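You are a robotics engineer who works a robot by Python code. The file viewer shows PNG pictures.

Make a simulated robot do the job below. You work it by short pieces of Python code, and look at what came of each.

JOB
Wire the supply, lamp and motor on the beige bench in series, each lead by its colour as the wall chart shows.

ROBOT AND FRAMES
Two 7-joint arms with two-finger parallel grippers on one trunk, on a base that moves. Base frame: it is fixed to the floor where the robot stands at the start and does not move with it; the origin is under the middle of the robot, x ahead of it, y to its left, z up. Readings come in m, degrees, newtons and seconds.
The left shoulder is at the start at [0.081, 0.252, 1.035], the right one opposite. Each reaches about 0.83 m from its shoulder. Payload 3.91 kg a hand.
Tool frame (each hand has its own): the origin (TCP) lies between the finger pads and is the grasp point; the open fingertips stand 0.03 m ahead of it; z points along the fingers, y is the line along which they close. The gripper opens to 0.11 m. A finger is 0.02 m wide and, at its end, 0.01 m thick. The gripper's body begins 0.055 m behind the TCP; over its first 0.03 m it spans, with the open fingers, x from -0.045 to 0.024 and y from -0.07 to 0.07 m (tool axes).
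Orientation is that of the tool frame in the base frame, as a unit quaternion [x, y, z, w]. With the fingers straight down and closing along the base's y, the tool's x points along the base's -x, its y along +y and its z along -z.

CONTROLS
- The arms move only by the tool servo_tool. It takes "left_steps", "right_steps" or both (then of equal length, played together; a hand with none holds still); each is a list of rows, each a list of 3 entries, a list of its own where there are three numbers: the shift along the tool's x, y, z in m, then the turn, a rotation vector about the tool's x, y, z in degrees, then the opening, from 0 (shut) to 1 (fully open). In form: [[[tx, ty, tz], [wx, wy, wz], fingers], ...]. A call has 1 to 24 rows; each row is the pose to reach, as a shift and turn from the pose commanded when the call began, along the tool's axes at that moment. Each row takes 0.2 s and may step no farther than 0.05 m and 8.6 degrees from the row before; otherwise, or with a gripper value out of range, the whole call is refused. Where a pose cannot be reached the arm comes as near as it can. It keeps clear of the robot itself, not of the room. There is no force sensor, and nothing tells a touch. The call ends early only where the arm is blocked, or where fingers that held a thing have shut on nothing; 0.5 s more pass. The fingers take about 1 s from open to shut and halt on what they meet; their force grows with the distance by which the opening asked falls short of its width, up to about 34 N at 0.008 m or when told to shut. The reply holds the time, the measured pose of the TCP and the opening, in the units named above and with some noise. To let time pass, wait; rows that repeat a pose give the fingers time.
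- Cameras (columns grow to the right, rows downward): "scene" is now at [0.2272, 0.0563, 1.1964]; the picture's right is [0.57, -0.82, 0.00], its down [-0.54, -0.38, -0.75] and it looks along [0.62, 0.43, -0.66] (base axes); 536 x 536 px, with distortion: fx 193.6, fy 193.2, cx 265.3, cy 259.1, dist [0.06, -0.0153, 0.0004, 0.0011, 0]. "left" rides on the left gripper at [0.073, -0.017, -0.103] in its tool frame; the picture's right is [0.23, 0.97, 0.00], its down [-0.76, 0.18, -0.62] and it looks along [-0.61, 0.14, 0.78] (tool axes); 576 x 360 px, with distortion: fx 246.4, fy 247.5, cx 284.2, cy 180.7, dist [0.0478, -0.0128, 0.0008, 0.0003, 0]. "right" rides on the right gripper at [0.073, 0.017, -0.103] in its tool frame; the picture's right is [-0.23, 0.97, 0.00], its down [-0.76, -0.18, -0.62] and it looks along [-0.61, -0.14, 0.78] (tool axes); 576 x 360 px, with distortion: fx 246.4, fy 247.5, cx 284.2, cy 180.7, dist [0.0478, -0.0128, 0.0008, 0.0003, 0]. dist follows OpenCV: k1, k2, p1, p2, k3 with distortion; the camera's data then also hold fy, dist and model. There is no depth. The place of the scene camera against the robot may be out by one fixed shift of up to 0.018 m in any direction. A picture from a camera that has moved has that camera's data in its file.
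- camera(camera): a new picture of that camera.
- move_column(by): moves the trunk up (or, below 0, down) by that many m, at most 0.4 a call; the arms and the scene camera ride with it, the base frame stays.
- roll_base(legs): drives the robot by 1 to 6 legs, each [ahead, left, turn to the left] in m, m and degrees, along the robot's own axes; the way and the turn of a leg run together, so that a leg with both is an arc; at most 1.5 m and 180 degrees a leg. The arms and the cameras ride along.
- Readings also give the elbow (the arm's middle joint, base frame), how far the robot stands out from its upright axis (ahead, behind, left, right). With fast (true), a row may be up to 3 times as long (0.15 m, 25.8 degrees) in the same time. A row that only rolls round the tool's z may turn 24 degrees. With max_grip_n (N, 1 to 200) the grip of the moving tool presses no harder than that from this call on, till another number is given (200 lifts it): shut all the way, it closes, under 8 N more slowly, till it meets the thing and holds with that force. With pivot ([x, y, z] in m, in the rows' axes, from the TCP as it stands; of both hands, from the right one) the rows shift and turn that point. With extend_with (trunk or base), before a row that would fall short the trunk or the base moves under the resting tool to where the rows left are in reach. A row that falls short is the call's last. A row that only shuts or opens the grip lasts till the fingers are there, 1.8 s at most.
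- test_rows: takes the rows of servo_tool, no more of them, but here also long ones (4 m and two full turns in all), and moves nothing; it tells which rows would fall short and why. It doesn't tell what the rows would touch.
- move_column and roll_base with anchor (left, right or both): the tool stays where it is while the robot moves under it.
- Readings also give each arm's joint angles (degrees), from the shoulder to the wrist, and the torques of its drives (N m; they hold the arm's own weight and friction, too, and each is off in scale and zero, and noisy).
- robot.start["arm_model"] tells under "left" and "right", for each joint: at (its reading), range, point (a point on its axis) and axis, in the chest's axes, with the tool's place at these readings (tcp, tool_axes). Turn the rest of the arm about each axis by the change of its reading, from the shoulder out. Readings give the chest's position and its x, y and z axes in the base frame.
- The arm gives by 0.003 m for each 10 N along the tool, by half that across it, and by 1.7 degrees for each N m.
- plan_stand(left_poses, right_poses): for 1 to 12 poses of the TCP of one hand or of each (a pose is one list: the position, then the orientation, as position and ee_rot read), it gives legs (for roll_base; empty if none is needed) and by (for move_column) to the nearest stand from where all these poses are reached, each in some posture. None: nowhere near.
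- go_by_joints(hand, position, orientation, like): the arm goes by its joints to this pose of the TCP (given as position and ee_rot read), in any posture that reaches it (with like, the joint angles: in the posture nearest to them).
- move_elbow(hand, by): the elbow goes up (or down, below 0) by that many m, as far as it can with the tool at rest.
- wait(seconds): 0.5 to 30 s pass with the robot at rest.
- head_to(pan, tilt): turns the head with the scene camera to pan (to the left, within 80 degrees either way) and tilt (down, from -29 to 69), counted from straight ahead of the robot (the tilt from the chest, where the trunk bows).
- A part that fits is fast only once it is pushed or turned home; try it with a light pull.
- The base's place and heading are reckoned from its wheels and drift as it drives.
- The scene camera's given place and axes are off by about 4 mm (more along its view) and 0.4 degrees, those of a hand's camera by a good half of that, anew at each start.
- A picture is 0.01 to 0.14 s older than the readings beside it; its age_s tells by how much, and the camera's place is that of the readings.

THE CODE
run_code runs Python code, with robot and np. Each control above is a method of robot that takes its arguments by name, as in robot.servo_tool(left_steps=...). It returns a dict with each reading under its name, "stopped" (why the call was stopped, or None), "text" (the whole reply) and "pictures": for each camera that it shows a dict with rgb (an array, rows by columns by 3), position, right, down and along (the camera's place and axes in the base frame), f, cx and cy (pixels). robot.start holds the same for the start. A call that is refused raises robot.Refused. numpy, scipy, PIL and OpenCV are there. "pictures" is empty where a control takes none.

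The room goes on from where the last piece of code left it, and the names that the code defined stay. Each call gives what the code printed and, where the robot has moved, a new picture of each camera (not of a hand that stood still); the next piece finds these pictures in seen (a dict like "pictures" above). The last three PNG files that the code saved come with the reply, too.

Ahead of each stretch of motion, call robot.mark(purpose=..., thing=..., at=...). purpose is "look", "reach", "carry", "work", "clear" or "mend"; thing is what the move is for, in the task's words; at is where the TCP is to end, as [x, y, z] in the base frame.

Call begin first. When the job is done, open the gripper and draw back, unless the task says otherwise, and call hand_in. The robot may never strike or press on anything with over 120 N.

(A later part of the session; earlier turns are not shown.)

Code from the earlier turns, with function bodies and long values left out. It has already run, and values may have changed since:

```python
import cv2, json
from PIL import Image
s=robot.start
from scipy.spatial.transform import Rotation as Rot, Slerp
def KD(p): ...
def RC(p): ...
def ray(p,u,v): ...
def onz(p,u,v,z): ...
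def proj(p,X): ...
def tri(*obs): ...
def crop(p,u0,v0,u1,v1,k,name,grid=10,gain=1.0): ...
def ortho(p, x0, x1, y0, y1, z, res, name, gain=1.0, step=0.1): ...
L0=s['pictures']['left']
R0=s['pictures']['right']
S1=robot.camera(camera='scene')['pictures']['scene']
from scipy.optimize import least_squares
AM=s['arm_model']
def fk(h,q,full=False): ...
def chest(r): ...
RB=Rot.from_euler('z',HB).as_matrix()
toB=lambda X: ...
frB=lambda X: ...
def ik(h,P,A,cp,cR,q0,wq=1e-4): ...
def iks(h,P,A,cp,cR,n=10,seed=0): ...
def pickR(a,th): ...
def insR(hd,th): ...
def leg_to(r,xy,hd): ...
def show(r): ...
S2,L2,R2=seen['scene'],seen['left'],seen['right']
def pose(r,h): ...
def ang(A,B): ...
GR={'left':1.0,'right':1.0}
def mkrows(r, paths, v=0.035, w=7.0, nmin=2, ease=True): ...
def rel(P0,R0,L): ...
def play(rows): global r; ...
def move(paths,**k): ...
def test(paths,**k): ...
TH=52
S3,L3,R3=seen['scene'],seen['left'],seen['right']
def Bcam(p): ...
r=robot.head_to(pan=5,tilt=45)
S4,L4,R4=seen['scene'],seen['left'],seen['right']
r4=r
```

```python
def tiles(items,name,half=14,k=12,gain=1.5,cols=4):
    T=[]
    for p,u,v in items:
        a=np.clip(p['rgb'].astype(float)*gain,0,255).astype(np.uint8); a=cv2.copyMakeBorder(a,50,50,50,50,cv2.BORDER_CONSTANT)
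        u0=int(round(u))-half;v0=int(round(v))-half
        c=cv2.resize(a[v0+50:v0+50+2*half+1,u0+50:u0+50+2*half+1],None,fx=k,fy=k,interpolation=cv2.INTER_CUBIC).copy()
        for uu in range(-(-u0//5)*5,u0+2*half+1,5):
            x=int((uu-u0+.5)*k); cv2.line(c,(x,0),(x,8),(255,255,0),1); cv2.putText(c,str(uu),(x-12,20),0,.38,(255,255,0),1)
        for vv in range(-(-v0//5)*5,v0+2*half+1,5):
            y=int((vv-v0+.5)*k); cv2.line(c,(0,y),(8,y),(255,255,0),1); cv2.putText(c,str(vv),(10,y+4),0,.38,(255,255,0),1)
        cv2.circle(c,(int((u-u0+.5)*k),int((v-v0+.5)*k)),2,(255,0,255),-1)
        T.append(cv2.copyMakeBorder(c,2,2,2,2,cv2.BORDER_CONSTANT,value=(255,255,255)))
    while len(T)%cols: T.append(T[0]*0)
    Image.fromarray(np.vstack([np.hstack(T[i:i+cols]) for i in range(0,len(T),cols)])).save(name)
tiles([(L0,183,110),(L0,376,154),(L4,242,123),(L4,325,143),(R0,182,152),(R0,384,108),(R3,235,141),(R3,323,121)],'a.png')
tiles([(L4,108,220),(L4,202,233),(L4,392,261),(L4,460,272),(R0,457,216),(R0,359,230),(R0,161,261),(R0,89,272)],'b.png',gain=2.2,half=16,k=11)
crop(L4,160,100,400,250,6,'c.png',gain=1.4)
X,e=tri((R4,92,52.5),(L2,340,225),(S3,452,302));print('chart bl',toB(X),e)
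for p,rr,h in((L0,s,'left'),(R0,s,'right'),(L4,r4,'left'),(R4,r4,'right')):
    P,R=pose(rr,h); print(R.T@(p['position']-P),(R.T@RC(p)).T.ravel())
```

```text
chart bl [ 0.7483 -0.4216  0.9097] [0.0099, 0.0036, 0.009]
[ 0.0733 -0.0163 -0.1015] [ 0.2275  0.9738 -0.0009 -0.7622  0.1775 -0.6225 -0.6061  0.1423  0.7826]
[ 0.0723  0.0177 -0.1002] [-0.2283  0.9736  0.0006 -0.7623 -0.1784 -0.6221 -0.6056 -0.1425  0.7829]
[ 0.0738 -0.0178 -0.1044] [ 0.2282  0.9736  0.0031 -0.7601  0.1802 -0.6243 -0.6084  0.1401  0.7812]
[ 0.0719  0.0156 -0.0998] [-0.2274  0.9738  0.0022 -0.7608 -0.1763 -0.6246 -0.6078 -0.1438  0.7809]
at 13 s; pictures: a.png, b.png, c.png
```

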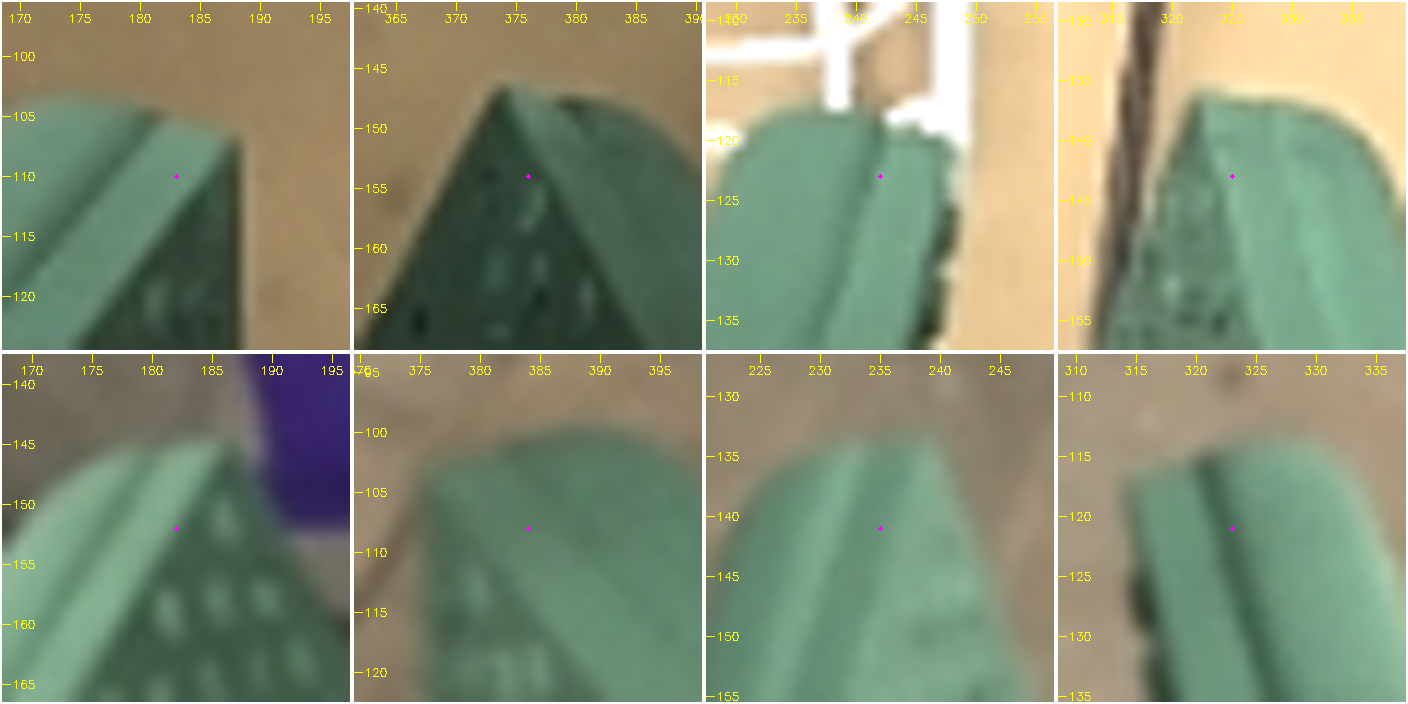

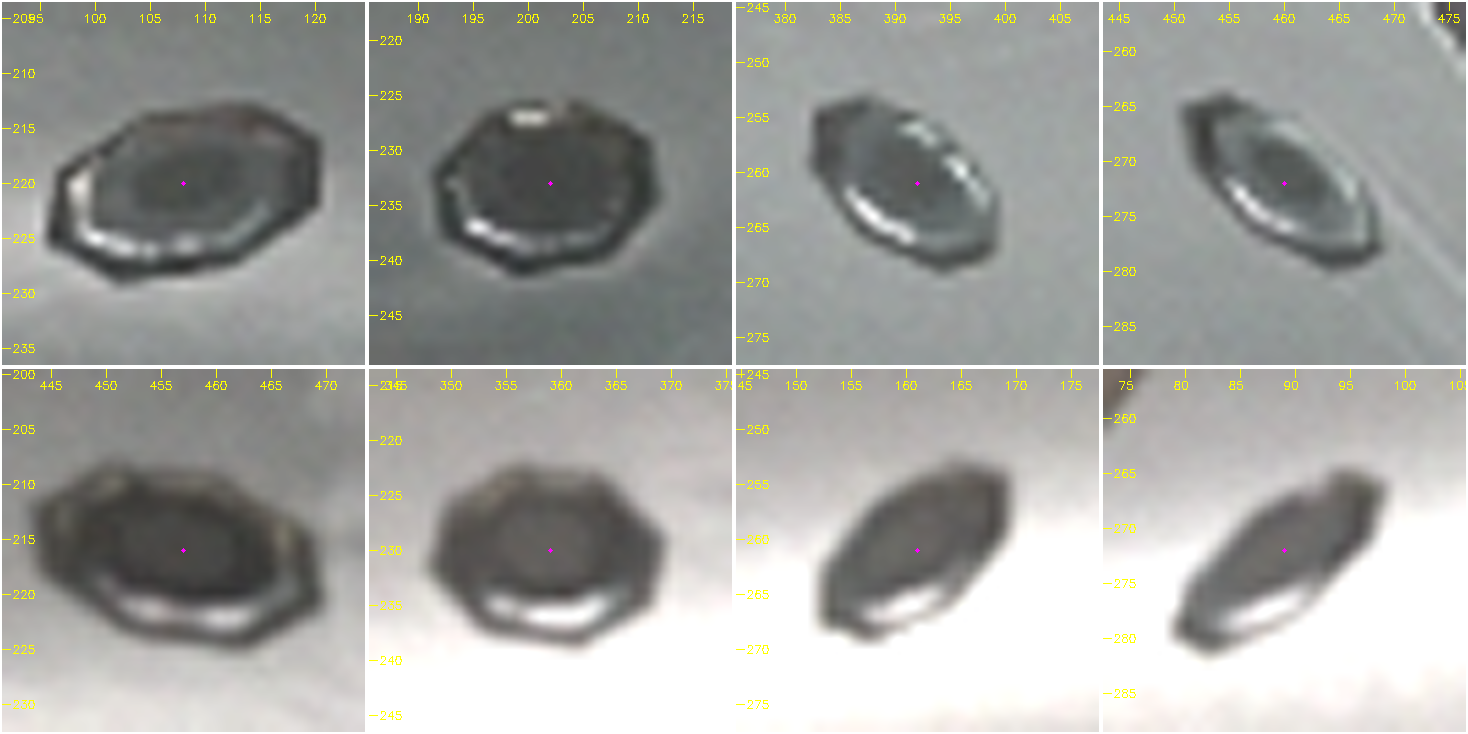

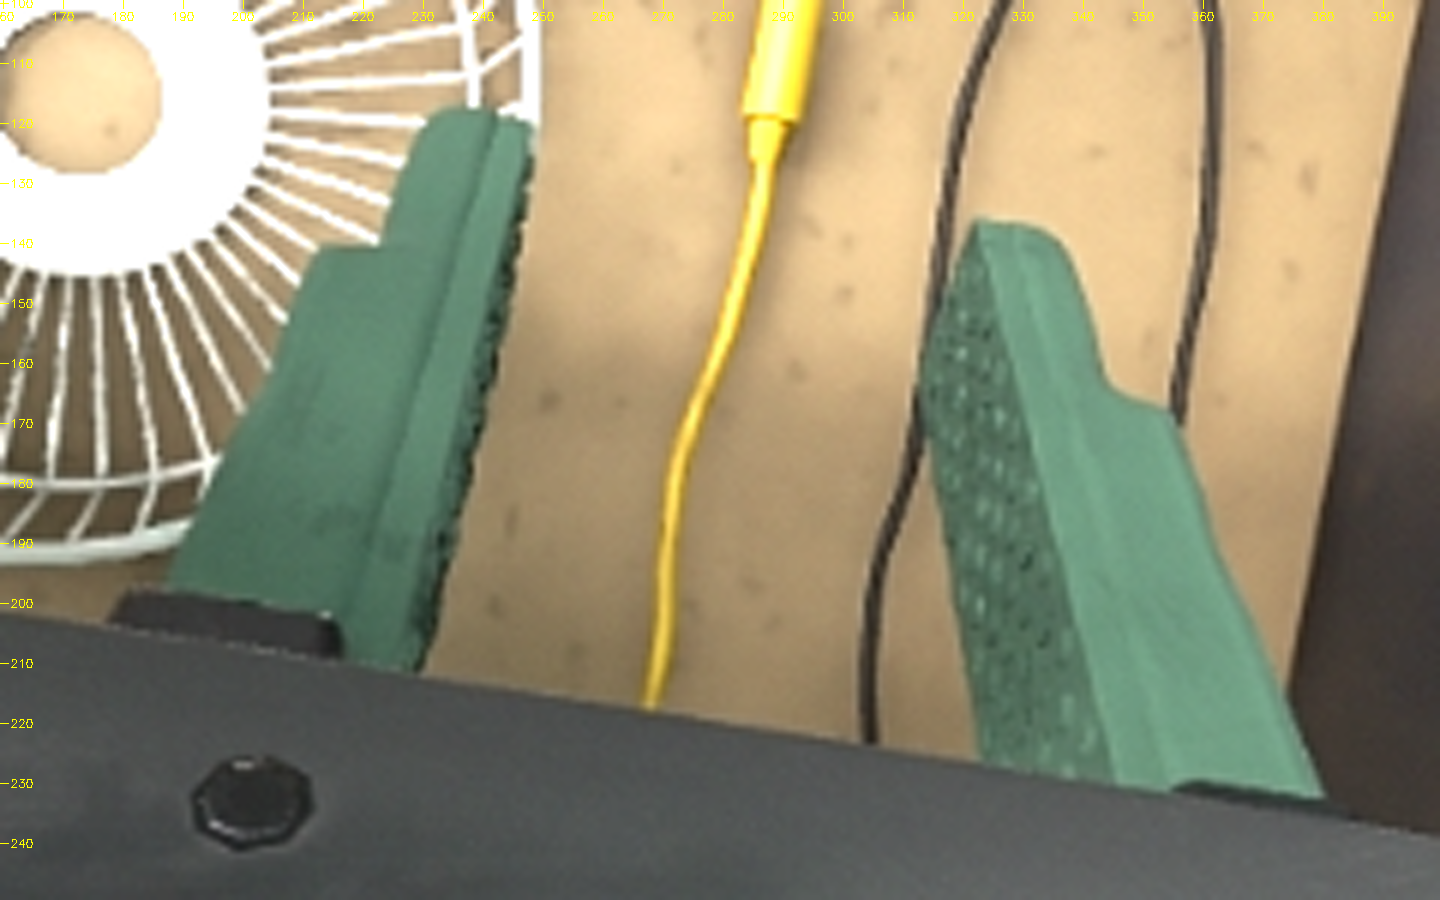

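```python
LOG=[]
def snap(c):
    q=robot.camera(camera=c); p=q['pictures'][c]; p['r']={k:v for k,v in q.items() if k!='pictures'}; p['cam']=c; LOG.append(p); return p
for i in range(3):
    p=snap('left'); print(p['position'],p['along'],p['r'].get('left_position'),p['r'].get('left_ee_rot'),p['r'].get('t'))
print(p['r']['text'])
MN={'left':(np.array([.073,-.017,-.103]),np.array([[0.2275,0.9738,0],[-0.7622,0.178,-0.6223],[-0.606,0.1416,0.7828]]).T),
    'right':(np.array([.073,.017,-.103]),np.array([[-0.2275,0.9738,0],[-0.7622,-0.178,-0.6223],[-0.606,-0.1416,0.7828]]).T)}
def toolcam(h,M=None):
    c,R=(M or MN)[h]; q={k:L0[k] for k in('f','fy','cx','cy','dist')}; q.update(position=c,right=R[:,0],down=R[:,1],along=R[:,2]); return q
FT={'left':[(-.055,188.2,106.5),(.055,373.8,146.4),(-.0215,248.3,120),(.0215,322.2,136)],
    'right':[(-.0549,186.5,144.3),(.0549,376.5,103),(-.0215,239.3,133),(.0215,314,117)]}
for h in FT:
    f=lambda x:np.concatenate([proj(toolcam(h),[x[0],y+x[1]+np.sign(y)*x[3],x[2]])[0]-[u,v] for y,u,v in FT[h]])
    o=least_squares(f,[0.01,0,.03,0]); print(h,o.x,o.fun.round(2))
    f2=lambda x:f(np.r_[x,0]); o=least_squares(f2,[0.01,0,.03]); print(h,o.x,o.fun.round(2))
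def ony(p,u,v,y):
    o,d=ray(p,u,v); return o+d*(y-o[1])/d[1]
print('far corner',ony(toolcam('left'),361,171,.055),ony(toolcam('left'),188.5,136,-.055))
for p,rr,h in((L0,s,'left'),(R0,s,'right'),(L4,r4,'left'),(R4,r4,'right')):
    cp,cR=chest(rr);P,A=fk(h,rr[h+'_joint angles']);P=cR@P+cp;A=cR@A
    print(h,'fk-read',toB(P-rr[h+'_position']),'cam in fk',A.T@(p['position']-P))
```

```text
[0.1552 0.5598 1.1176] [ 0.068   0.1207 -0.9904] None None None
[0.1552 0.5598 1.1176] [ 0.068   0.1207 -0.9904] None None None
[0.1552 0.5598 1.1176] [ 0.068   0.1207 -0.9904] None None None
taken
left [ 0.0083 -0.0007  0.0308  0.001 ] [-0.03  0.11 -0.05  0.24  0.03 -0.14  0.05 -0.21]
left [ 0.0097 -0.0011  0.028 ] [-0.39  0.03  0.23  0.3   0.92  0.06 -0.77 -0.39]
right [ 0.0128 -0.0019  0.0267  0.0004] [-0.16  0.11 -0.15 -0.04  0.19  0.1   0.12 -0.16]
right [ 0.0133 -0.0017  0.0256] [-0.28  0.13  0.   -0.07  0.54  0.02 -0.26 -0.07]
far corner [-0.0104  0.055   0.0301] [-0.0066 -0.055   0.0249]
left fk-read [-0.0003 -0.     -0.0009] cam in fk [ 0.0731 -0.0158 -0.1025]
right fk-read [ 0.0014 -0.0002 -0.0009] cam in fk [ 0.0732  0.0164 -0.1011]
left fk-read [-0.0007 -0.0004  0.0017] cam in fk [ 0.073  -0.0173 -0.1028]
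right fk-read [ 0.      0.0015 -0.0003] cam in fk [ 0.0731  0.0155 -0.0992]
at 13 s; pictures: none, as the robot has not moved
```

```python
DC={}
for h in FT:
    f=lambda x:np.concatenate([proj(toolcam(h),[x[0],y+x[1]+np.sign(y)*0.0007,x[2]])[0]-[u,v] for y,u,v in FT[h]])
    o=least_squares(f,[0.01,0,.03]); DC[h]=np.array([.01,0,.03])-o.x; print(h,DC[h])
for h in MN:
    u_,_,vt=np.linalg.svd(MN[h][1]); MN[h]=(MN[h][0],u_@vt)
MC={h:(MN[h][0]+DC[h],MN[h][1]) for h in MN}
def campose(p,h):
    R=RC(p)@MN[h][1].T; return p['position']-R@MN[h][0],R
def mkcam(p,h,P,R):
    q=dict(p); c,M=MC[h]; A=R@M; q.update(position=P+R@c,right=A[:,0],down=A[:,1],along=A[:,2]); return q
def fix(p,h): return Bcam(mkcam(p,h,*campose(p,h)))
def ringc(p,u,v,rad=10):
    # centre of brass ring by fitted ellipse on its outer edge
    k=8;a=p['rgb'].astype(np.float32);u0=int(round(u))-rad;v0=int(round(v))-rad
    a=cv2.copyMakeBorder(a,40,40,40,40,cv2.BORDER_REPLICATE)
    c=cv2.resize(a[v0+40:v0+41+2*rad,u0+40:u0+41+2*rad],None,fx=k,fy=k,interpolation=cv2.INTER_CUBIC)
    m=c[...,0]-c[...,2]; hi=np.percentile(m,97); lo=np.median(np.r_[m[0],m[-1],m[:,0],m[:,-1]])
    cs,_=cv2.findContours((m>(hi+lo)/2).astype(np.uint8),cv2.RETR_EXTERNAL,cv2.CHAIN_APPROX_NONE)
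    e=cv2.fitEllipse(max(cs,key=cv2.contourArea))
    return u0+(e[0][0]+.5)/k-.5,v0+(e[0][1]+.5)/k-.5,np.array(e[1])/k
l0,l2,l3,l4=[fix(p,'left') for p in(L0,L2,L3,L4)]; r0,r2,r3_,r4_=[fix(p,'right') for p in(R0,R2,R3,R4)]
for nm,obs in {'s-':[(l2,294,163,8),(l3,389.5,102,11)],'s+':[(l2,271.3,181,8),(l3,423.3,137.5,11)],'li':[(l2,235.5,209.4,6),(l3,483.3,198.3,10)]}.items():
    o=[(p,*ringc(p,u,v,k)) for p,u,v,k in obs]; X,e=tri(*[x[:3] for x in o]); print(nm,X,e,[np.round(x[1:3],2) for x in o],o[1][3], 'r2',proj(r2,X),'r4',proj(r4_,X))
print(ringc(r4_,242,60,12),ringc(r2,551,173,7))
def orth(p,cx,cy,z,half,res):
    g=np.arange(-half,half,res);X,Y=np.meshgrid(cx-g,cy-g,indexing='ij')
    uv=proj(p,np.stack([X,Y,np.full_like(X,z)],-1).reshape(-1,3)).reshape(*X.shape,2).astype(np.float32)
    return cv2.remap(p['rgb'],uv[...,0],uv[...,1],cv2.INTER_CUBIC)
def hp(a):
    a=np.log(a.astype(np.float32).mean(-1)+5);return cv2.GaussianBlur(a,(0,0),2)-cv2.GaussianBlur(a,(0,0),10)
def match(p,q,cx,cy,z,half=.025,res=.0005,sr=.008):
    A=hp(orth(p,cx,cy,z,half+sr,res));B=hp(orth(q,cx,cy,z,half+sr,res));n=int(round(sr/res))
    m=cv2.matchTemplate(B,A[n:-n,n:-n],cv2.TM_CCOEFF_NORMED);i,j=np.unravel_index(m.argmax(),m.shape)
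    sub=lambda a,b,c:(a-c)/(2*(a-2*b+c))
    di=sub(*m[i-1:i+2,j]) if 0<i<m.shape[0]-1 else 0;dj=sub(*m[i,j-1:j+2]) if 0<j<m.shape[1]-1 else 0
    X2=[cx-(i+di-n)*res,cy-(j+dj-n)*res,z]
    return (*tri((p,*proj(p,[cx,cy,z])[0]),(q,*proj(q,X2)[0])),round(float(m.max()),2))
for c in [(.58,-.30),(.42,-.36),(.62,-.33),(.60,-.19)]:
    print(c,'0-2',match(l0,l2,*c,.8),'\n   0-3',match(l0,l3,*c,.8),'\n   2-3',match(l2,l3,*c,.8))
```

```text
left [ 0.0013  0.0008 -0.    ]
right [-0.0024  0.002   0.0025]
s- [ 0.6238 -0.4188  0.8351] [0.0002, 0.0002] [array([293.9 , 163.05]), array([389.46, 102.39])] [13.4555 14.3969] r2 [[550.2853 174.8112]] r4 [[245.52    52.8116]]
s+ [ 0.6234 -0.4799  0.8349] [0.0002, 0.0002] [array([271.25, 181.13]), array([423.39, 137.57])] [12.9862 13.9876] r2 [[522.5362 196.0684]] r4 [[237.0616  -2.0187]]
li [ 0.622  -0.5912  0.8351] [0.0004, 0.0004] [array([235.54, 209.36]), array([483.32, 198.54])] [12.196  13.4122] r2 [[480.8232 228.2163]] r4 [[ 221.6405 -104.6954]]
(242.13897895812988, 60.33869457244873, array([14.494 , 15.3484])) (549.2367644309998, 175.004225730896, array([ 6.2884, 11.4675]))
(0.58, -0.3) 0-2 (array([ 0.5815, -0.3008,  0.7973]), [0.0002, 0.0002], 0.88) 
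   0-3 (array([ 0.5825, -0.301 ,  0.7954]), [0.0003, 0.0003], 0.89) 
   2-3 (array([ 0.5816, -0.3005,  0.7958]), [0.0, 0.0], 0.93)
(0.42, -0.36) 0-2 (array([ 0.4198, -0.3622,  0.7949]), [0.0, 0.0], 0.87) 
   0-3 (array([ 0.4175, -0.3515,  0.8207]), [0.0032, 0.0032], 0.17) 
   2-3 (array([ 0.4182, -0.3514,  0.8348]), [0.0025, 0.0025], 0.13)
(0.62, -0.33) 0-2 (array([ 0.6226, -0.3314,  0.7964]), [0.0003, 0.0003], 0.33) 
   0-3 (array([ 0.6226, -0.3313,  0.7963]), [0.0002, 0.0002], 0.29) 
   2-3 (array([ 0.6223, -0.331 ,  0.7952]), [0.0, 0.0], 0.88)
(0.6, -0.19) 0-2 (array([ 0.6013, -0.1897,  0.7981]), [0.0002, 0.0002], 0.77) 
   0-3 (array([ 0.6004, -0.1903,  0.797 ]), [0.0015, 0.0015], 0.17) 
   2-3 (array([ 0.6062, -0.1881,  0.7861]), [0.0004, 0.0004], 0.26)
at 13 s; pictures: none, as the robot has not moved
```

```python
ZT=0.7955; ZS=0.835; ZP=ZT+0.0065
s4=Bcam(S4)
print('fan base',onz(s4,88,291,.84),onz(s4,132,275,.83),onz(s4,44,310,.83))
# fan rim fit
rim=[(Bcam(S1),[(3,69),(20,77),(40,100),(60,134),(78,166),(90,195),(86,212),(68,203),(55,193)]),(Bcam(S2),[(88,173),(100,177),(115,189),(130,207),(142,227)])]
def frim(x):
    n=np.array([np.cos(x[4]),np.sin(x[4]),0]);e1=np.array([-n[1],n[0],0]);t=np.linspace(0,2*np.pi,2000)
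    C=x[:3]+x[3]*(np.outer(np.cos(t),e1)+np.outer(np.sin(t),[0,0,1]))
    return np.concatenate([[np.linalg.norm(proj(p,C)-q,axis=1).min() for q in qs] for p,qs in rim])
o=least_squares(frim,[.48,.54,1.13,.15,0],diff_step=1e-3,x_scale=.1);print(o.x,o.fun.round(1)); FAN=o.x
print('yel L', onz(l4,294.5,84,ZP),onz(l4,292,97.3,ZP),onz(l4,288,119.5,ZP))
print('yel R tip', onz(l0,528.5,21.5,ZP), 'blk outer tip',onz(l0,526,121.5,ZP),onz(l2,447,77,ZP))
print('scene',[onz(s4,u,v,ZP) for u,v in[(199,287),(295,295),(276,282),(302,273)]])
print('back edge',onz(l4,400,83,ZT),onz(l4,375,210,ZT),onz(r4_,178,110,ZT),onz(r4_,190,200,ZT))
crop(S4,180,255,320,305,10,'a.png',gain=1.5); crop(S3,40,160,220,280,7,'b.png',gain=1.2)
```

```text
fan base [0.524  0.5773 0.84  ] [0.6083 0.4905 0.83  ] [0.454  0.6642 0.83  ]
[ 0.4748  0.5204  1.1456  0.132  -0.1913] [0.6 2.  1.8 1.1 0.8 0.4 0.  0.5 1.2 0.4 0.3 0.1 0.4 1. ]
yel L [0.5916 0.29   0.802 ] [0.5918 0.2728 0.802 ] [0.5922 0.244  0.802 ]
yel R tip [ 0.594  -0.1235  0.802 ] blk outer tip [ 0.6945 -0.1503  0.802 ] [ 0.6932 -0.152   0.802 ]
scene [array([0.5989, 0.2524, 0.802 ]), array([ 0.5992, -0.0901,  0.802 ]), array([ 0.6493, -0.0211,  0.802 ]), array([ 0.7036, -0.1175,  0.802 ])]
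back edge [0.7357 0.3287 0.7955] [0.7361 0.1507 0.7955] [ 0.7376 -0.3865  0.7955] [ 0.7414 -0.2636  0.7955]
at 13 s; pictures: a.png, b.png
```

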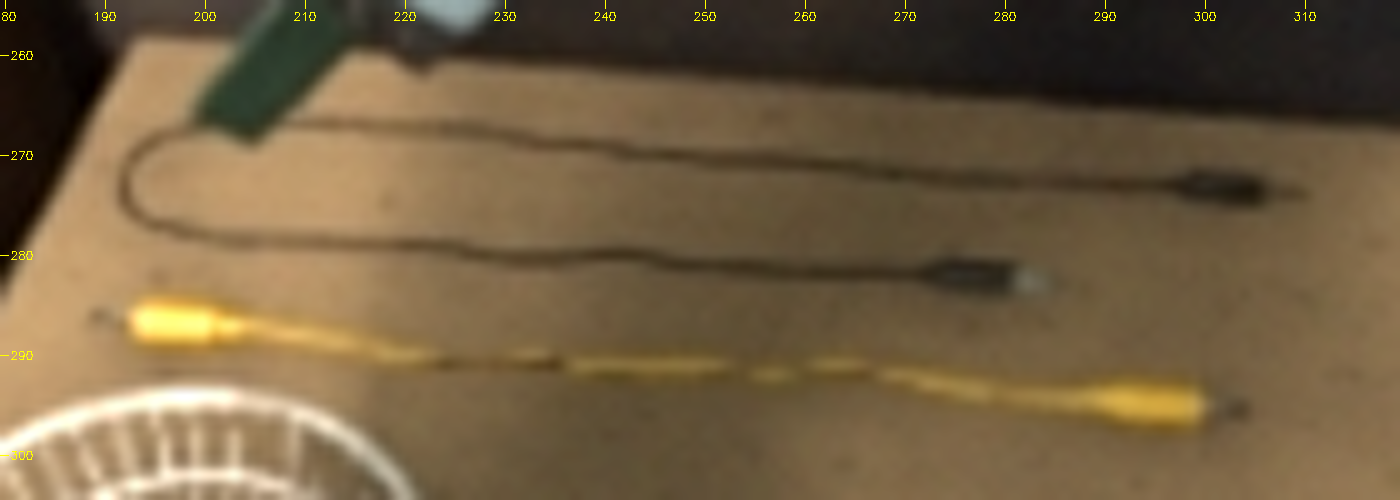

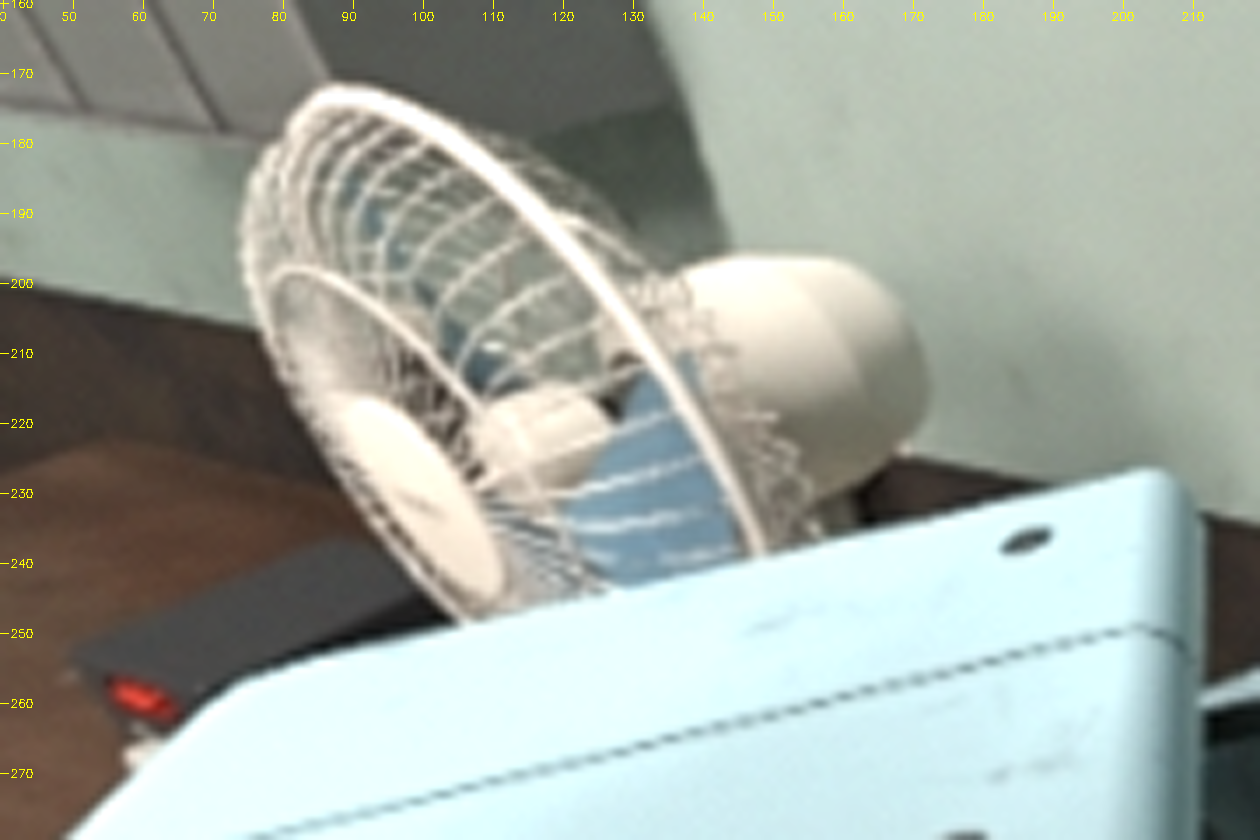

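```python
KC=np.array([-0.010,0,0.030])
def grasp(c,a,th=TH,gap=0.0012,back=0.006):
    a=np.array([a[0],a[1],0.]);a/=np.linalg.norm(a);R=pickR(a,th)
    K=np.array([c[0],c[1],ZT+gap])-back*a
    return K-R@KC,R
def chestB(r,base=None):
    cp,cR=chest(r);cp=toB(cp);cR=RB.T@cR
    if base is None: return cp,cR
    b=r['robot x, y, heading'];b0=toB([b[0],b[1],0]);D=Rot.from_euler('z',base[2]-(b[2]-58.2),degrees=True).as_matrix()
    return D@(cp-b0)+[base[0],base[1],0],D@cR
def dfan(X):
    n=np.array([np.cos(FAN[4]),np.sin(FAN[4]),0]);d=X-FAN[:3];ax=d@n;rad=np.linalg.norm(d-np.outer(ax,n),axis=1)
    return np.hypot(np.maximum(rad-(FAN[3]-.04),0),np.maximum(abs(ax)-.015,0))-.045
def body(h,q,cp,cR):
    P,A,pts=fk(h,q,True);pts=pts@cR.T+cp;P=cR@P+cp;A=cR@A
    seg=lambda a,b,n:np.linspace(a,b,n)
    X=np.vstack([seg(pts[1],pts[3],6),seg(pts[4],pts[5],6),seg(pts[5],P-.075*A[:,2]-.01*A[:,0],4),[P+A@MN[h][0]]])
    return X,np.r_[[.05]*5,.06,.045,.05,.06,.06,.05,.045,.045,.045,.05,.05,.03],pts
def ik2(h,P,A,cp,cR,q0):
    Pc=cR.T@(np.array(P)-cp); Ac=cR.T@A; rg=np.array(AM[h]['range']);q0=np.clip(q0,rg[:,0]+.11,rg[:,1]-.11)
    def f(q):
        p,a=fk(h,q)
        return np.r_[p-Pc,0.3*Rot.from_matrix(a@Ac.T).as_rotvec(),1e-3*np.radians(q-q0),2e-3*np.radians(np.maximum(0,15-np.minimum(q-rg[:,0],rg[:,1]-q)))]
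    o=least_squares(f,q0,bounds=(rg[:,0]+.1,rg[:,1]-.1),x_scale=30,max_nfev=40);return o.x,np.linalg.norm(o.fun[:6])
def sim(stages,base=None,q=None):
    cp,cR=chestB(r,base); q=dict(q) if q else {h:np.array(r[h+'_joint angles']) for h in('left','right')}
    for st in stages:
        cur={h:(cR@fk(h,q[h])[0]+cp,cR@fk(h,q[h])[1]) for h in st}; m=dict(err=0,fan=9,wallX=0,arms=9,minY=9)
        for t in np.linspace(0,1,8)[1:]:
            for h in st:
                R=Slerp([0,1],Rot.from_matrix([cur[h][1],st[h][1]]))(t).as_matrix()
                q[h],e=ik2(h,cur[h][0]*(1-t)+t*np.array(st[h][0]),R,cp,cR,q[h]);m['err']=max(m['err'],e)
            (XL,rl,pl),(XR,rr_,pr)=body('left',q['left'],cp,cR),body('right',q['right'],cp,cR)
            m['fan']=min(m['fan'],(dfan(XL)-rl).min());m['wallX']=max(m['wallX'],(XL[:,0]+rl).max(),(XR[:,0]+rr_).max());m['minY']=min(m['minY'],(XR[:,1]-rr_).min())
            m['arms']=min(m['arms'],(np.linalg.norm(XL[:,None]-XR[None],axis=2)-rl[:,None]-rr_[None]).min())
        print({k:round(float(v),3) for k,v in m.items()})
        for h in st: print('    ',h,q[h].round(0),'elbow',(pl if h=='left' else pr)[3].round(2),'wrist',(pl if h=='left' else pr)[5].round(2))
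    return q
up=np.array([0,0,1.])
gR=grasp([.592,-.088],[0,-1]);gL=grasp([.592,.258],[0,1])
for b in[(0.05,-0.10,17),(0.06,-0.08,12)]:
    print(b)
    q=sim([{'right':(gR[0]+.08*up,gR[1])},{'right':gR},{'right':([.57,-.06,.90],insR(10,TH))},{'left':(gL[0]+.08*up,gL[1])},{'left':gL},{'left':([.56,.17,1.05],insR(0,TH)),'right':([.57,-.07,1.05],insR(10,TH))}],b)
```

```text
(0.05, -0.1, 17)
{'err': 0.0, 'fan': 0.083, 'wallX': 0.675, 'arms': 0.046, 'minY': -0.373}
     right [ 110.    2. -120.   61.   94. -101.  -16.] elbow [ 0.48 -0.21  1.18] wrist [0.59 0.05 1.06]
{'err': 0.0, 'fan': 0.083, 'wallX': 0.642, 'arms': 0.052, 'minY': -0.373}
     right [ 100.   -2. -123.   50.   91.  -95.  -19.] elbow [ 0.46 -0.19  1.13] wrist [0.59 0.05 0.98]
{'err': 0.0, 'fan': 0.083, 'wallX': 0.638, 'arms': 0.09, 'minY': -0.429}
     right [  97.   29. -110.  115.   16.  -86.  109.] elbow [ 0.49 -0.37  1.12] wrist [ 0.42 -0.09  1.02]
{'err': 0.0, 'fan': 0.087, 'wallX': 0.642, 'arms': 0.136, 'minY': -0.429}
     left [ 109.    4. -120.   57.   76.  -88.  -50.] elbow [0.34 0.25 1.18] wrist [0.59 0.12 1.06]
{'err': 0.0, 'fan': 0.107, 'wallX': 0.642, 'arms': 0.114, 'minY': -0.429}
     left [  99.   -1. -122.   44.   73.  -81.  -51.] elbow [0.34 0.22 1.12] wrist [0.59 0.12 0.98]
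{'err': 0.0, 'fan': 0.044, 'wallX': 0.636, 'arms': 0.131, 'minY': -0.454}
     left [103.  39. -87. 116.  37. -67.  69.] elbow [0.23 0.42 1.17] wrist [0.41 0.17 1.17]
     right [112.  34. -98. 126.  36. -93. 101.] elbow [ 0.49 -0.39  1.21] wrist [ 0.42 -0.1   1.17]
(0.06, -0.08, 12)
{'err': 0.0, 'fan': 0.063, 'wallX': 0.681, 'arms': 0.019, 'minY': -0.381}
     right [ 109.   -1. -119.   61.   93. -101.  -17.] elbow [ 0.47 -0.21  1.18] wrist [0.59 0.05 1.06]
{'err': 0.0, 'fan': 0.063, 'wallX': 0.642, 'arms': 0.025, 'minY': -0.362}
     right [ 100.   -6. -123.   49.   90.  -95.  -20.] elbow [ 0.46 -0.19  1.13] wrist [0.59 0.05 0.98]
{'err': 0.0, 'fan': 0.063, 'wallX': 0.638, 'arms': 0.064, 'minY': -0.435}
     right [  96.   27. -108.  115.   15.  -84.  106.] elbow [ 0.47 -0.37  1.11] wrist [ 0.42 -0.09  1.02]
{'err': 0.0, 'fan': 0.061, 'wallX': 0.642, 'arms': 0.136, 'minY': -0.435}
     left [ 111.   11. -121.   69.   76.  -90.  -41.] elbow [0.37 0.29 1.19] wrist [0.59 0.12 1.06]
{'err': 0.0, 'fan': 0.063, 'wallX': 0.642, 'arms': 0.114, 'minY': -0.435}
     left [ 102.    7. -123.   59.   73.  -84.  -41.] elbow [0.37 0.26 1.14] wrist [0.59 0.12 0.98]
{'err': 0.0, 'fan': 0.019, 'wallX': 0.636, 'arms': 0.131, 'minY': -0.458}
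     left [104.  44. -89. 123.  35. -71.  76.] elbow [0.26 0.44 1.17] wrist [0.41 0.17 1.17]
     right [110.  32. -97. 126.  35. -92.  98.] elbow [ 0.48 -0.4   1.2 ] wrist [ 0.42 -0.1   1.17]
at 13 s; pictures: none, as the robot has not moved
```

```python
def W(P,R,g): return (frB(P),RB@R,g)
def goB(paths,**k): return move({h:[W(*x) for x in L] for h,L in paths.items()},**k)
def testB(paths,**k): return 'every row' in test({h:[W(*x) for x in L] for h,L in paths.items()},**k)['text']
def poseB(h):
    P,R=pose(r,h);return toB(P),RB.T@R
def mark(p,t,at): robot.mark(purpose=p,thing=t,at=[float(x) for x in frB(at)])
mark('reach','yellow lead',gR[0])
r=robot.roll_base(legs=[leg_to(r,frB([0.05,-0.10,0]),58.2+17)]); show(r)
l5=fix(snap('left'),'left'); r5=fix(snap('right'),'right')
if not r['stopped']:
    pp={'right':[(gR[0]+.06*up,gR[1],0.3)]}
    if testB(pp): goB(pp); show(r)
r6=fix(snap('right'),'right')
ortho(r6,0.5,0.76,-0.22,0.0,ZP,0.00025,'a.png',gain=1.3,step=.02)
```

```text
t 14.3 stopped None
left B [0.5188 0.2577 0.9909] open 0.043 q [119.0, 15.2, -115.4, 77.4, 84.8, -102.8, -31.2] elbowB [0.3137 0.3136 1.2416]
right B [ 0.6488 -0.1642  0.991 ] open 0.0429 q [120.6, 20.8, -117.4, 81.3, 83.3, -100.8, -32.9] elbowB [ 0.4962 -0.3194  1.2449]
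baseB [ 0.0555 -0.0967] 16.9 chestB [ 0.0757 -0.0866  1.2061] out [0.607, 0.28, 0.392, 0.424] trunk [-0.455, 0.059]
every row is in reach
right err mm [-0.3  0.5  1.7] deg 0.32
t 16.0 stopped None
left B [0.5201 0.2572 0.9904] open 0.043 q [118.8, 15.1, -115.4, 77.3, 84.8, -102.7, -31.2] elbowB [0.3131 0.3129 1.2386]
right B [ 0.5917 -0.0709  0.8882] open 0.0331 q [105.2, 2.6, -115.8, 59.6, 89.3, -102.1, -16.0] elbowB [ 0.4804 -0.2134  1.1588]
baseB [ 0.0556 -0.0969] 17.0 chestB [ 0.0769 -0.0881  1.2057] out [0.615, 0.28, 0.391, 0.32] trunk [-0.455, 0.059]
at 16 s; pictures: scene, right, left, a.png
```

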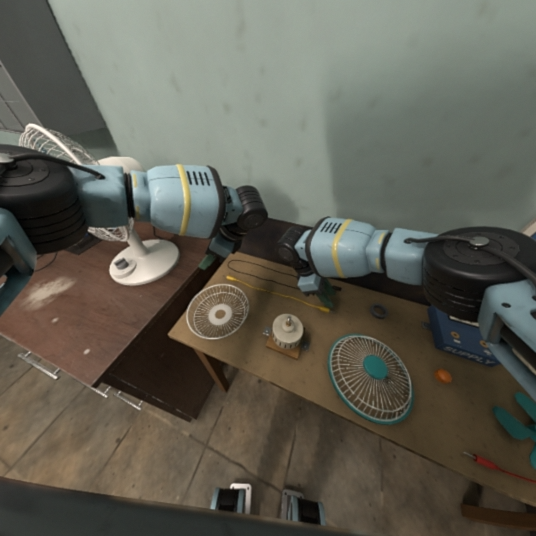

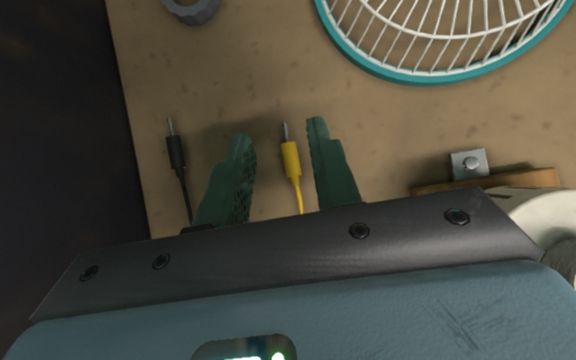

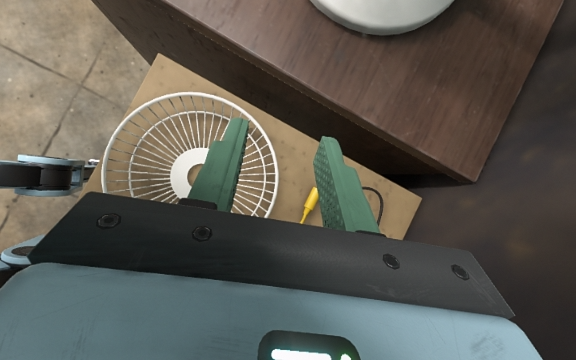

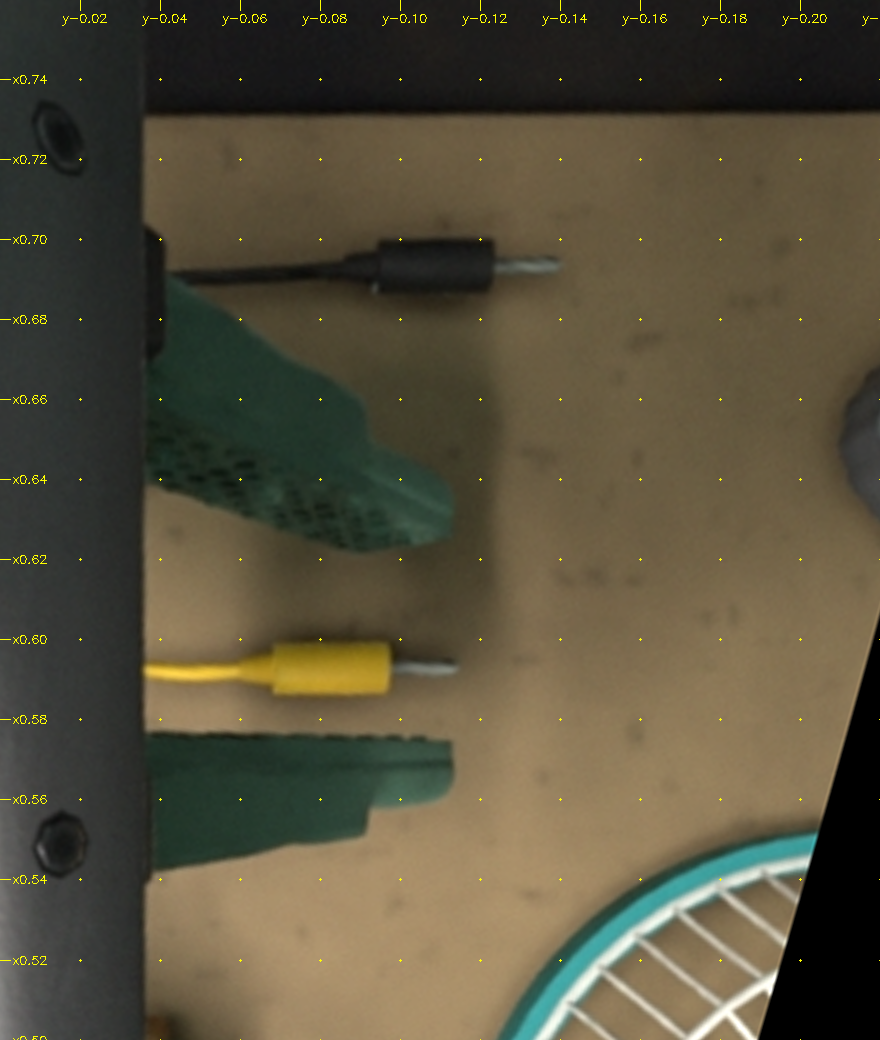

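```python
for c in [(.615,-.165),(.68,-.175),(.58,-.17)]:
    print(c,match(r6,r5,*c,ZT,half=.02))
def true(h):
    p=snap(h);P,R=campose(p,h);return toB(P),RB.T@R
for h in('left','right'):
    P,R=true(h);P2,R2_=poseB(h);print(h,P,(P-P2)*1000,np.degrees(Rot.from_matrix(R@R2_.T).as_rotvec()))
print(gR[0]+.06*up, list(r['pictures']))
print('fan base', tri((l5,375,34),(Bcam(seen['scene']),178,262)))
```

```text
(0.615, -0.165) (array([ 0.6113, -0.1594,  0.8088]), [0.0013, 0.0013], 0.29)
(0.68, -0.175) (array([ 0.6802, -0.1755,  0.7948]), [0.0002, 0.0002], 0.92)
(0.58, -0.17) (array([ 0.5837, -0.1638,  0.805 ]), [0.0043, 0.0043], 0.16)
left [0.5192 0.2582 0.9905] [-0.9293  0.9573  0.1209] [-0.0486 -0.0232 -0.0164]
right [ 0.5917 -0.071   0.8863] [ 0.0527 -0.1705 -1.9219] [0.1122 0.0888 0.0804]
[ 0.592  -0.0714  0.8865] []
fan base (array([0.5555, 0.4458, 0.8577]), [0.0006, 0.0006])
at 16 s; pictures: none, as the robot has not moved
```

```python
ZT=0.7952; ZP=ZT+0.0065
def pose(r_,h):
    return campose(robot.camera(camera=h)['pictures'][h],h)
def look(h):
    p=snap(h)
    if h=='scene': return Bcam(p)
    q=fix(p,h);P,R=campose(p,h);q['P']=toB(P);q['R']=RB.T@R;return q
gR=grasp([.5928,-.0828],[0.005,-1])
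mark('reach','yellow lead',gR[0])
goB({'right':[(gR[0]+.03*up,gR[1],0.28),(gR[0],gR[1],0.26)]},v=0.018)
r7=look('right'); print(r7['P']+r7['R']@KC, r['right_joint torques'])
for c in [(.615,-.165),(.68,-.175),(.58,-.17)]:
    print(c,match(r7,r6,*c,ZT,half=.02))
ortho(r7,0.54,0.66,-0.15,-0.03,ZP,0.00015,'a.png',gain=1.3,step=.01)
```

```text
right err mm [-0.1 -1.3  2.2] deg 0.15
[ 0.5927 -0.0781  0.7986] [18.24, 0.59, 4.06, -0.45, -0.15, 0.3, 0.06]
(0.615, -0.165) (array([ 0.6114, -0.1557,  0.8091]), [0.0001, 0.0001], 0.14)
(0.68, -0.175) (array([ 0.6688, -0.1695,  0.8078]), [0.0044, 0.0044], 0.05)
(0.58, -0.17) (array([ 0.5785, -0.1664,  0.8006]), [0.0013, 0.0013], 0.17)
at 17 s; pictures: scene, right, a.png
```

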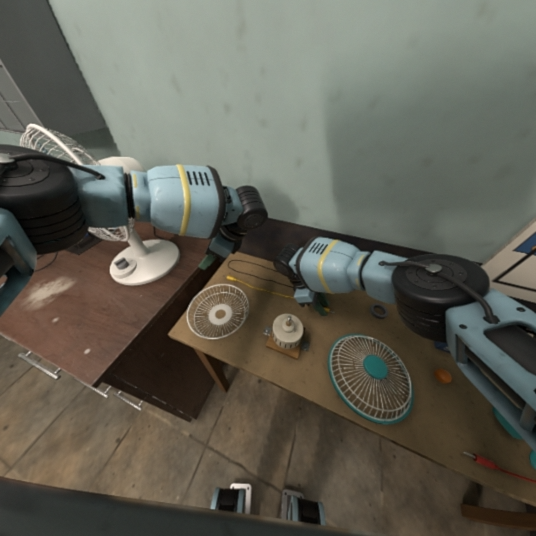

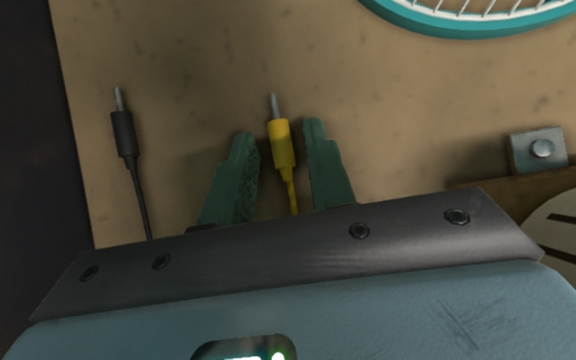

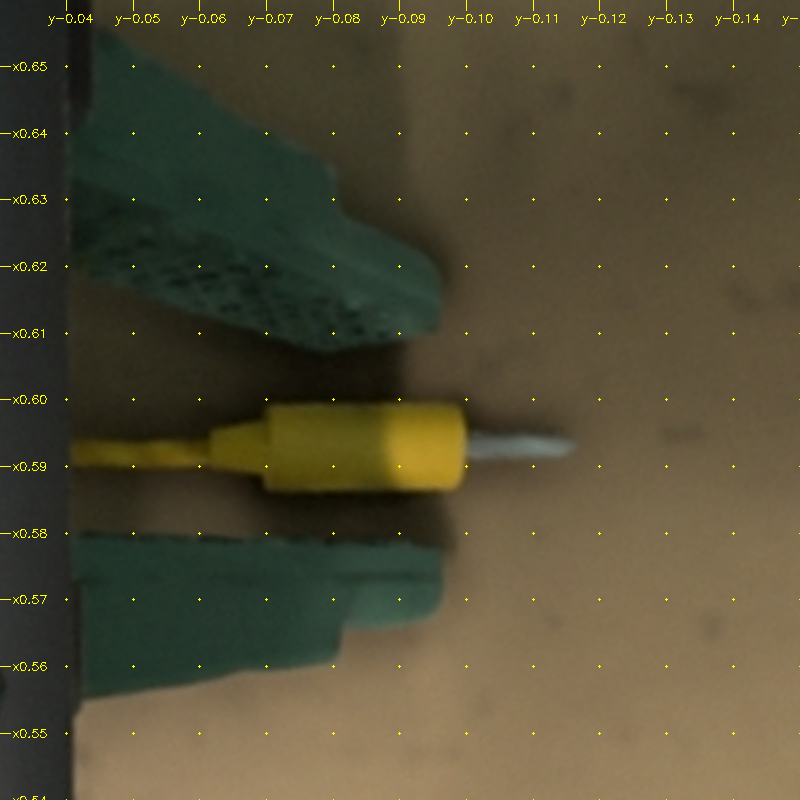

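```python
r8=look('right'); print(r8['P'],r7['P'],poseB('right')[0],gR[0],r8['age_s'],r7['age_s']); show(r)
print(np.degrees(Rot.from_matrix(r8['R']@gR[1].T).as_rotvec()),np.degrees(Rot.from_matrix(poseB('right')[1]@gR[1].T).as_rotvec()))
cp,cR=chestB(r);print('fk',cR@fk('right',r['right_joint angles'])[0]+cp)
for c in [(.60,-.135),(.645,-.13),(.55,-.125),(.693,-.115)]:
    print(c,match(r8,r6,*c,ZT,half=.012,res=.0004))
ortho(r8,0.5,0.76,-0.22,0.0,ZP,0.00025,'a.png',gain=1.3,step=.02)
```

```text
[ 0.5926 -0.0675  0.8284] [ 0.5926 -0.0675  0.8284] [ 0.5926 -0.0675  0.8284] [ 0.5927 -0.0662  0.8262] 0.038 0.038
t 17.4 stopped None
left B [0.5176 0.2582 0.9906] open 0.043 q [118.8, 15.1, -115.4, 77.3, 84.8, -102.7, -31.2] elbowB [0.3131 0.3129 1.2386]
right B [ 0.5935 -0.0665  0.8294] open 0.0292 q [97.9, -1.6, -117.0, 49.3, 85.3, -98.0, -19.2] elbowB [ 0.4649 -0.1937  1.1157]
baseB [ 0.0555 -0.097 ] 17.0 chestB [ 0.0757 -0.0879  1.2056] out [0.616, 0.28, 0.391, 0.315] trunk [-0.455, 0.059]
[0.0068 0.0333 0.1492] [0.0068 0.0333 0.1492]
fk [ 0.5933 -0.0671  0.8294]
(0.6, -0.135) (array([ 0.5982, -0.1293,  0.8071]), [0.0002, 0.0002], 0.31)
(0.645, -0.13) (array([ 0.6342, -0.1269,  0.8135]), [0.0054, 0.0054], 0.4)
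(0.55, -0.125) (array([ 0.5512, -0.1213,  0.8041]), [0.0002, 0.0002], 0.39)
(0.693, -0.115) (array([ 0.682 , -0.1087,  0.8106]), [0.0013, 0.0013], 0.88)
at 17 s; pictures: a.png
```

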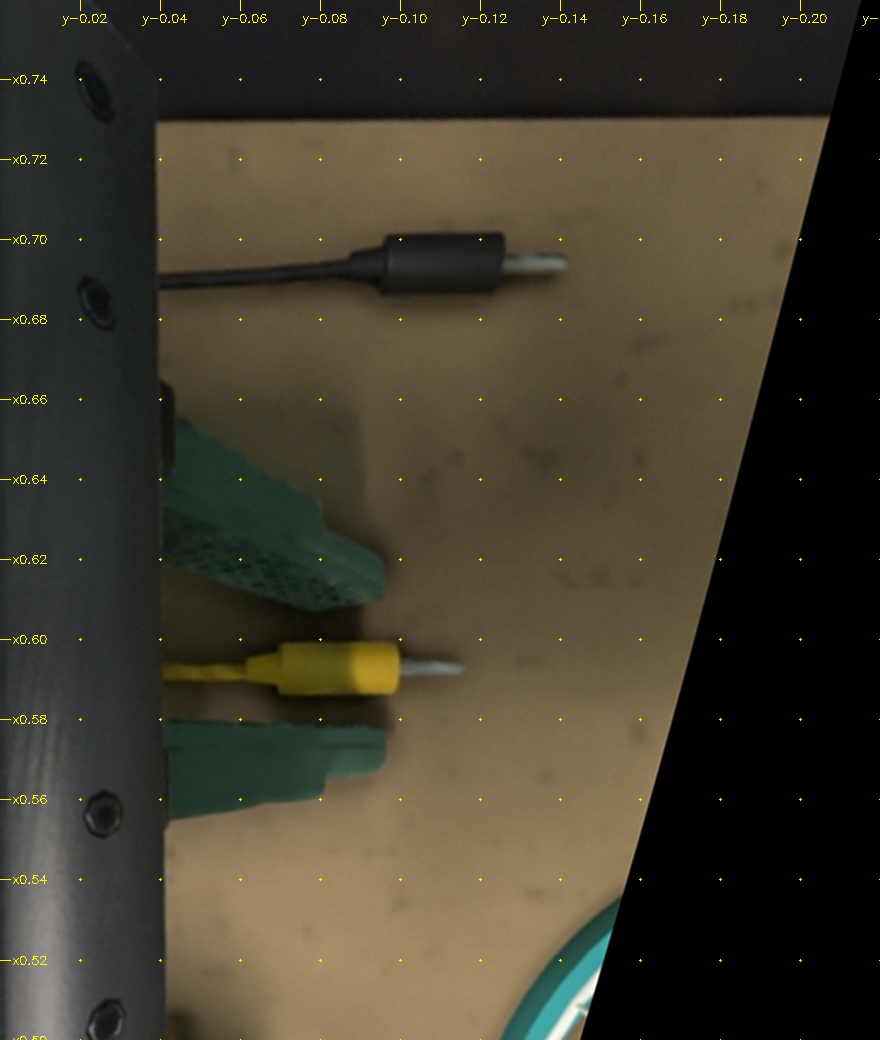

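```python
# keep commanded poses as reference (less noisy than single readings)
CMD={'right':(frB(gR[0]),RB@gR[1])}
def est(h):
    P1,R1=campose(robot.camera(camera=h)['pictures'][h],h)
    P2,R2_=np.array(r[h+'_position']),Rot.from_quat(r[h+'_ee_rot']).as_matrix()
    return (P1+P2)/2,Rot.from_matrix([R1,R2_]).mean().as_matrix()
def pose(r_,h):
    if h not in CMD: CMD[h]=est(h)
    return CMD[h]
def play(rows,**kw):
    global r
    hs=list(rows); n=len(rows[hs[0]]); k=int(np.ceil(n/24)); m=int(np.ceil(n/k))
    for i in range(0,n,m):
        r=robot.servo_tool(**{h+'_steps':rel(*pose(r,h),rows[h][i:i+m]) for h in hs},**kw)
        bad=False
        for h in hs:
            CMD[h]=rows[h][i:i+m][-1][:2]; GR[h]=rows[h][i:i+m][-1][2]
            P,R=est(h); e=np.linalg.norm(P-CMD[h][0]); a=ang(R,CMD[h][1])
            print(h,'err mm',(toB(P-CMD[h][0])*1000).round(1),'deg',round(a,2),'open',r[h+'_opening']); bad|=(e>0.008 or a>3)
        if r['stopped'] or bad: print('STOP',r['stopped'],r['text'][:400]); return False
    return True
def look(h):
    p=snap(h)
    if h=='scene': return Bcam(p)
    P,R=pose(r,h); Pe,Re=est(h)
    q=Bcam(mkcam(p,h,P,Re));q['P']=toB(P);q['R']=RB.T@Re;q['Pe']=toB(Pe);return q
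def rowsB(d,**kw): return play({h:[W(*x) for x in L] for h,L in d.items()},**kw)
P=gR[0]-.0006*up
rowsB({'right':[(P,gR[1],0.2),(P,gR[1],0.0)]})
r9=look('right'); ortho(r9,0.54,0.66,-0.15,-0.03,ZP,0.00015,'a.png',gain=1.5,step=.01)
```

```text
right err mm [-1.3  0.4  3.9] deg 0.22 open 0.011
at 18 s; pictures: scene, right, a.png
```

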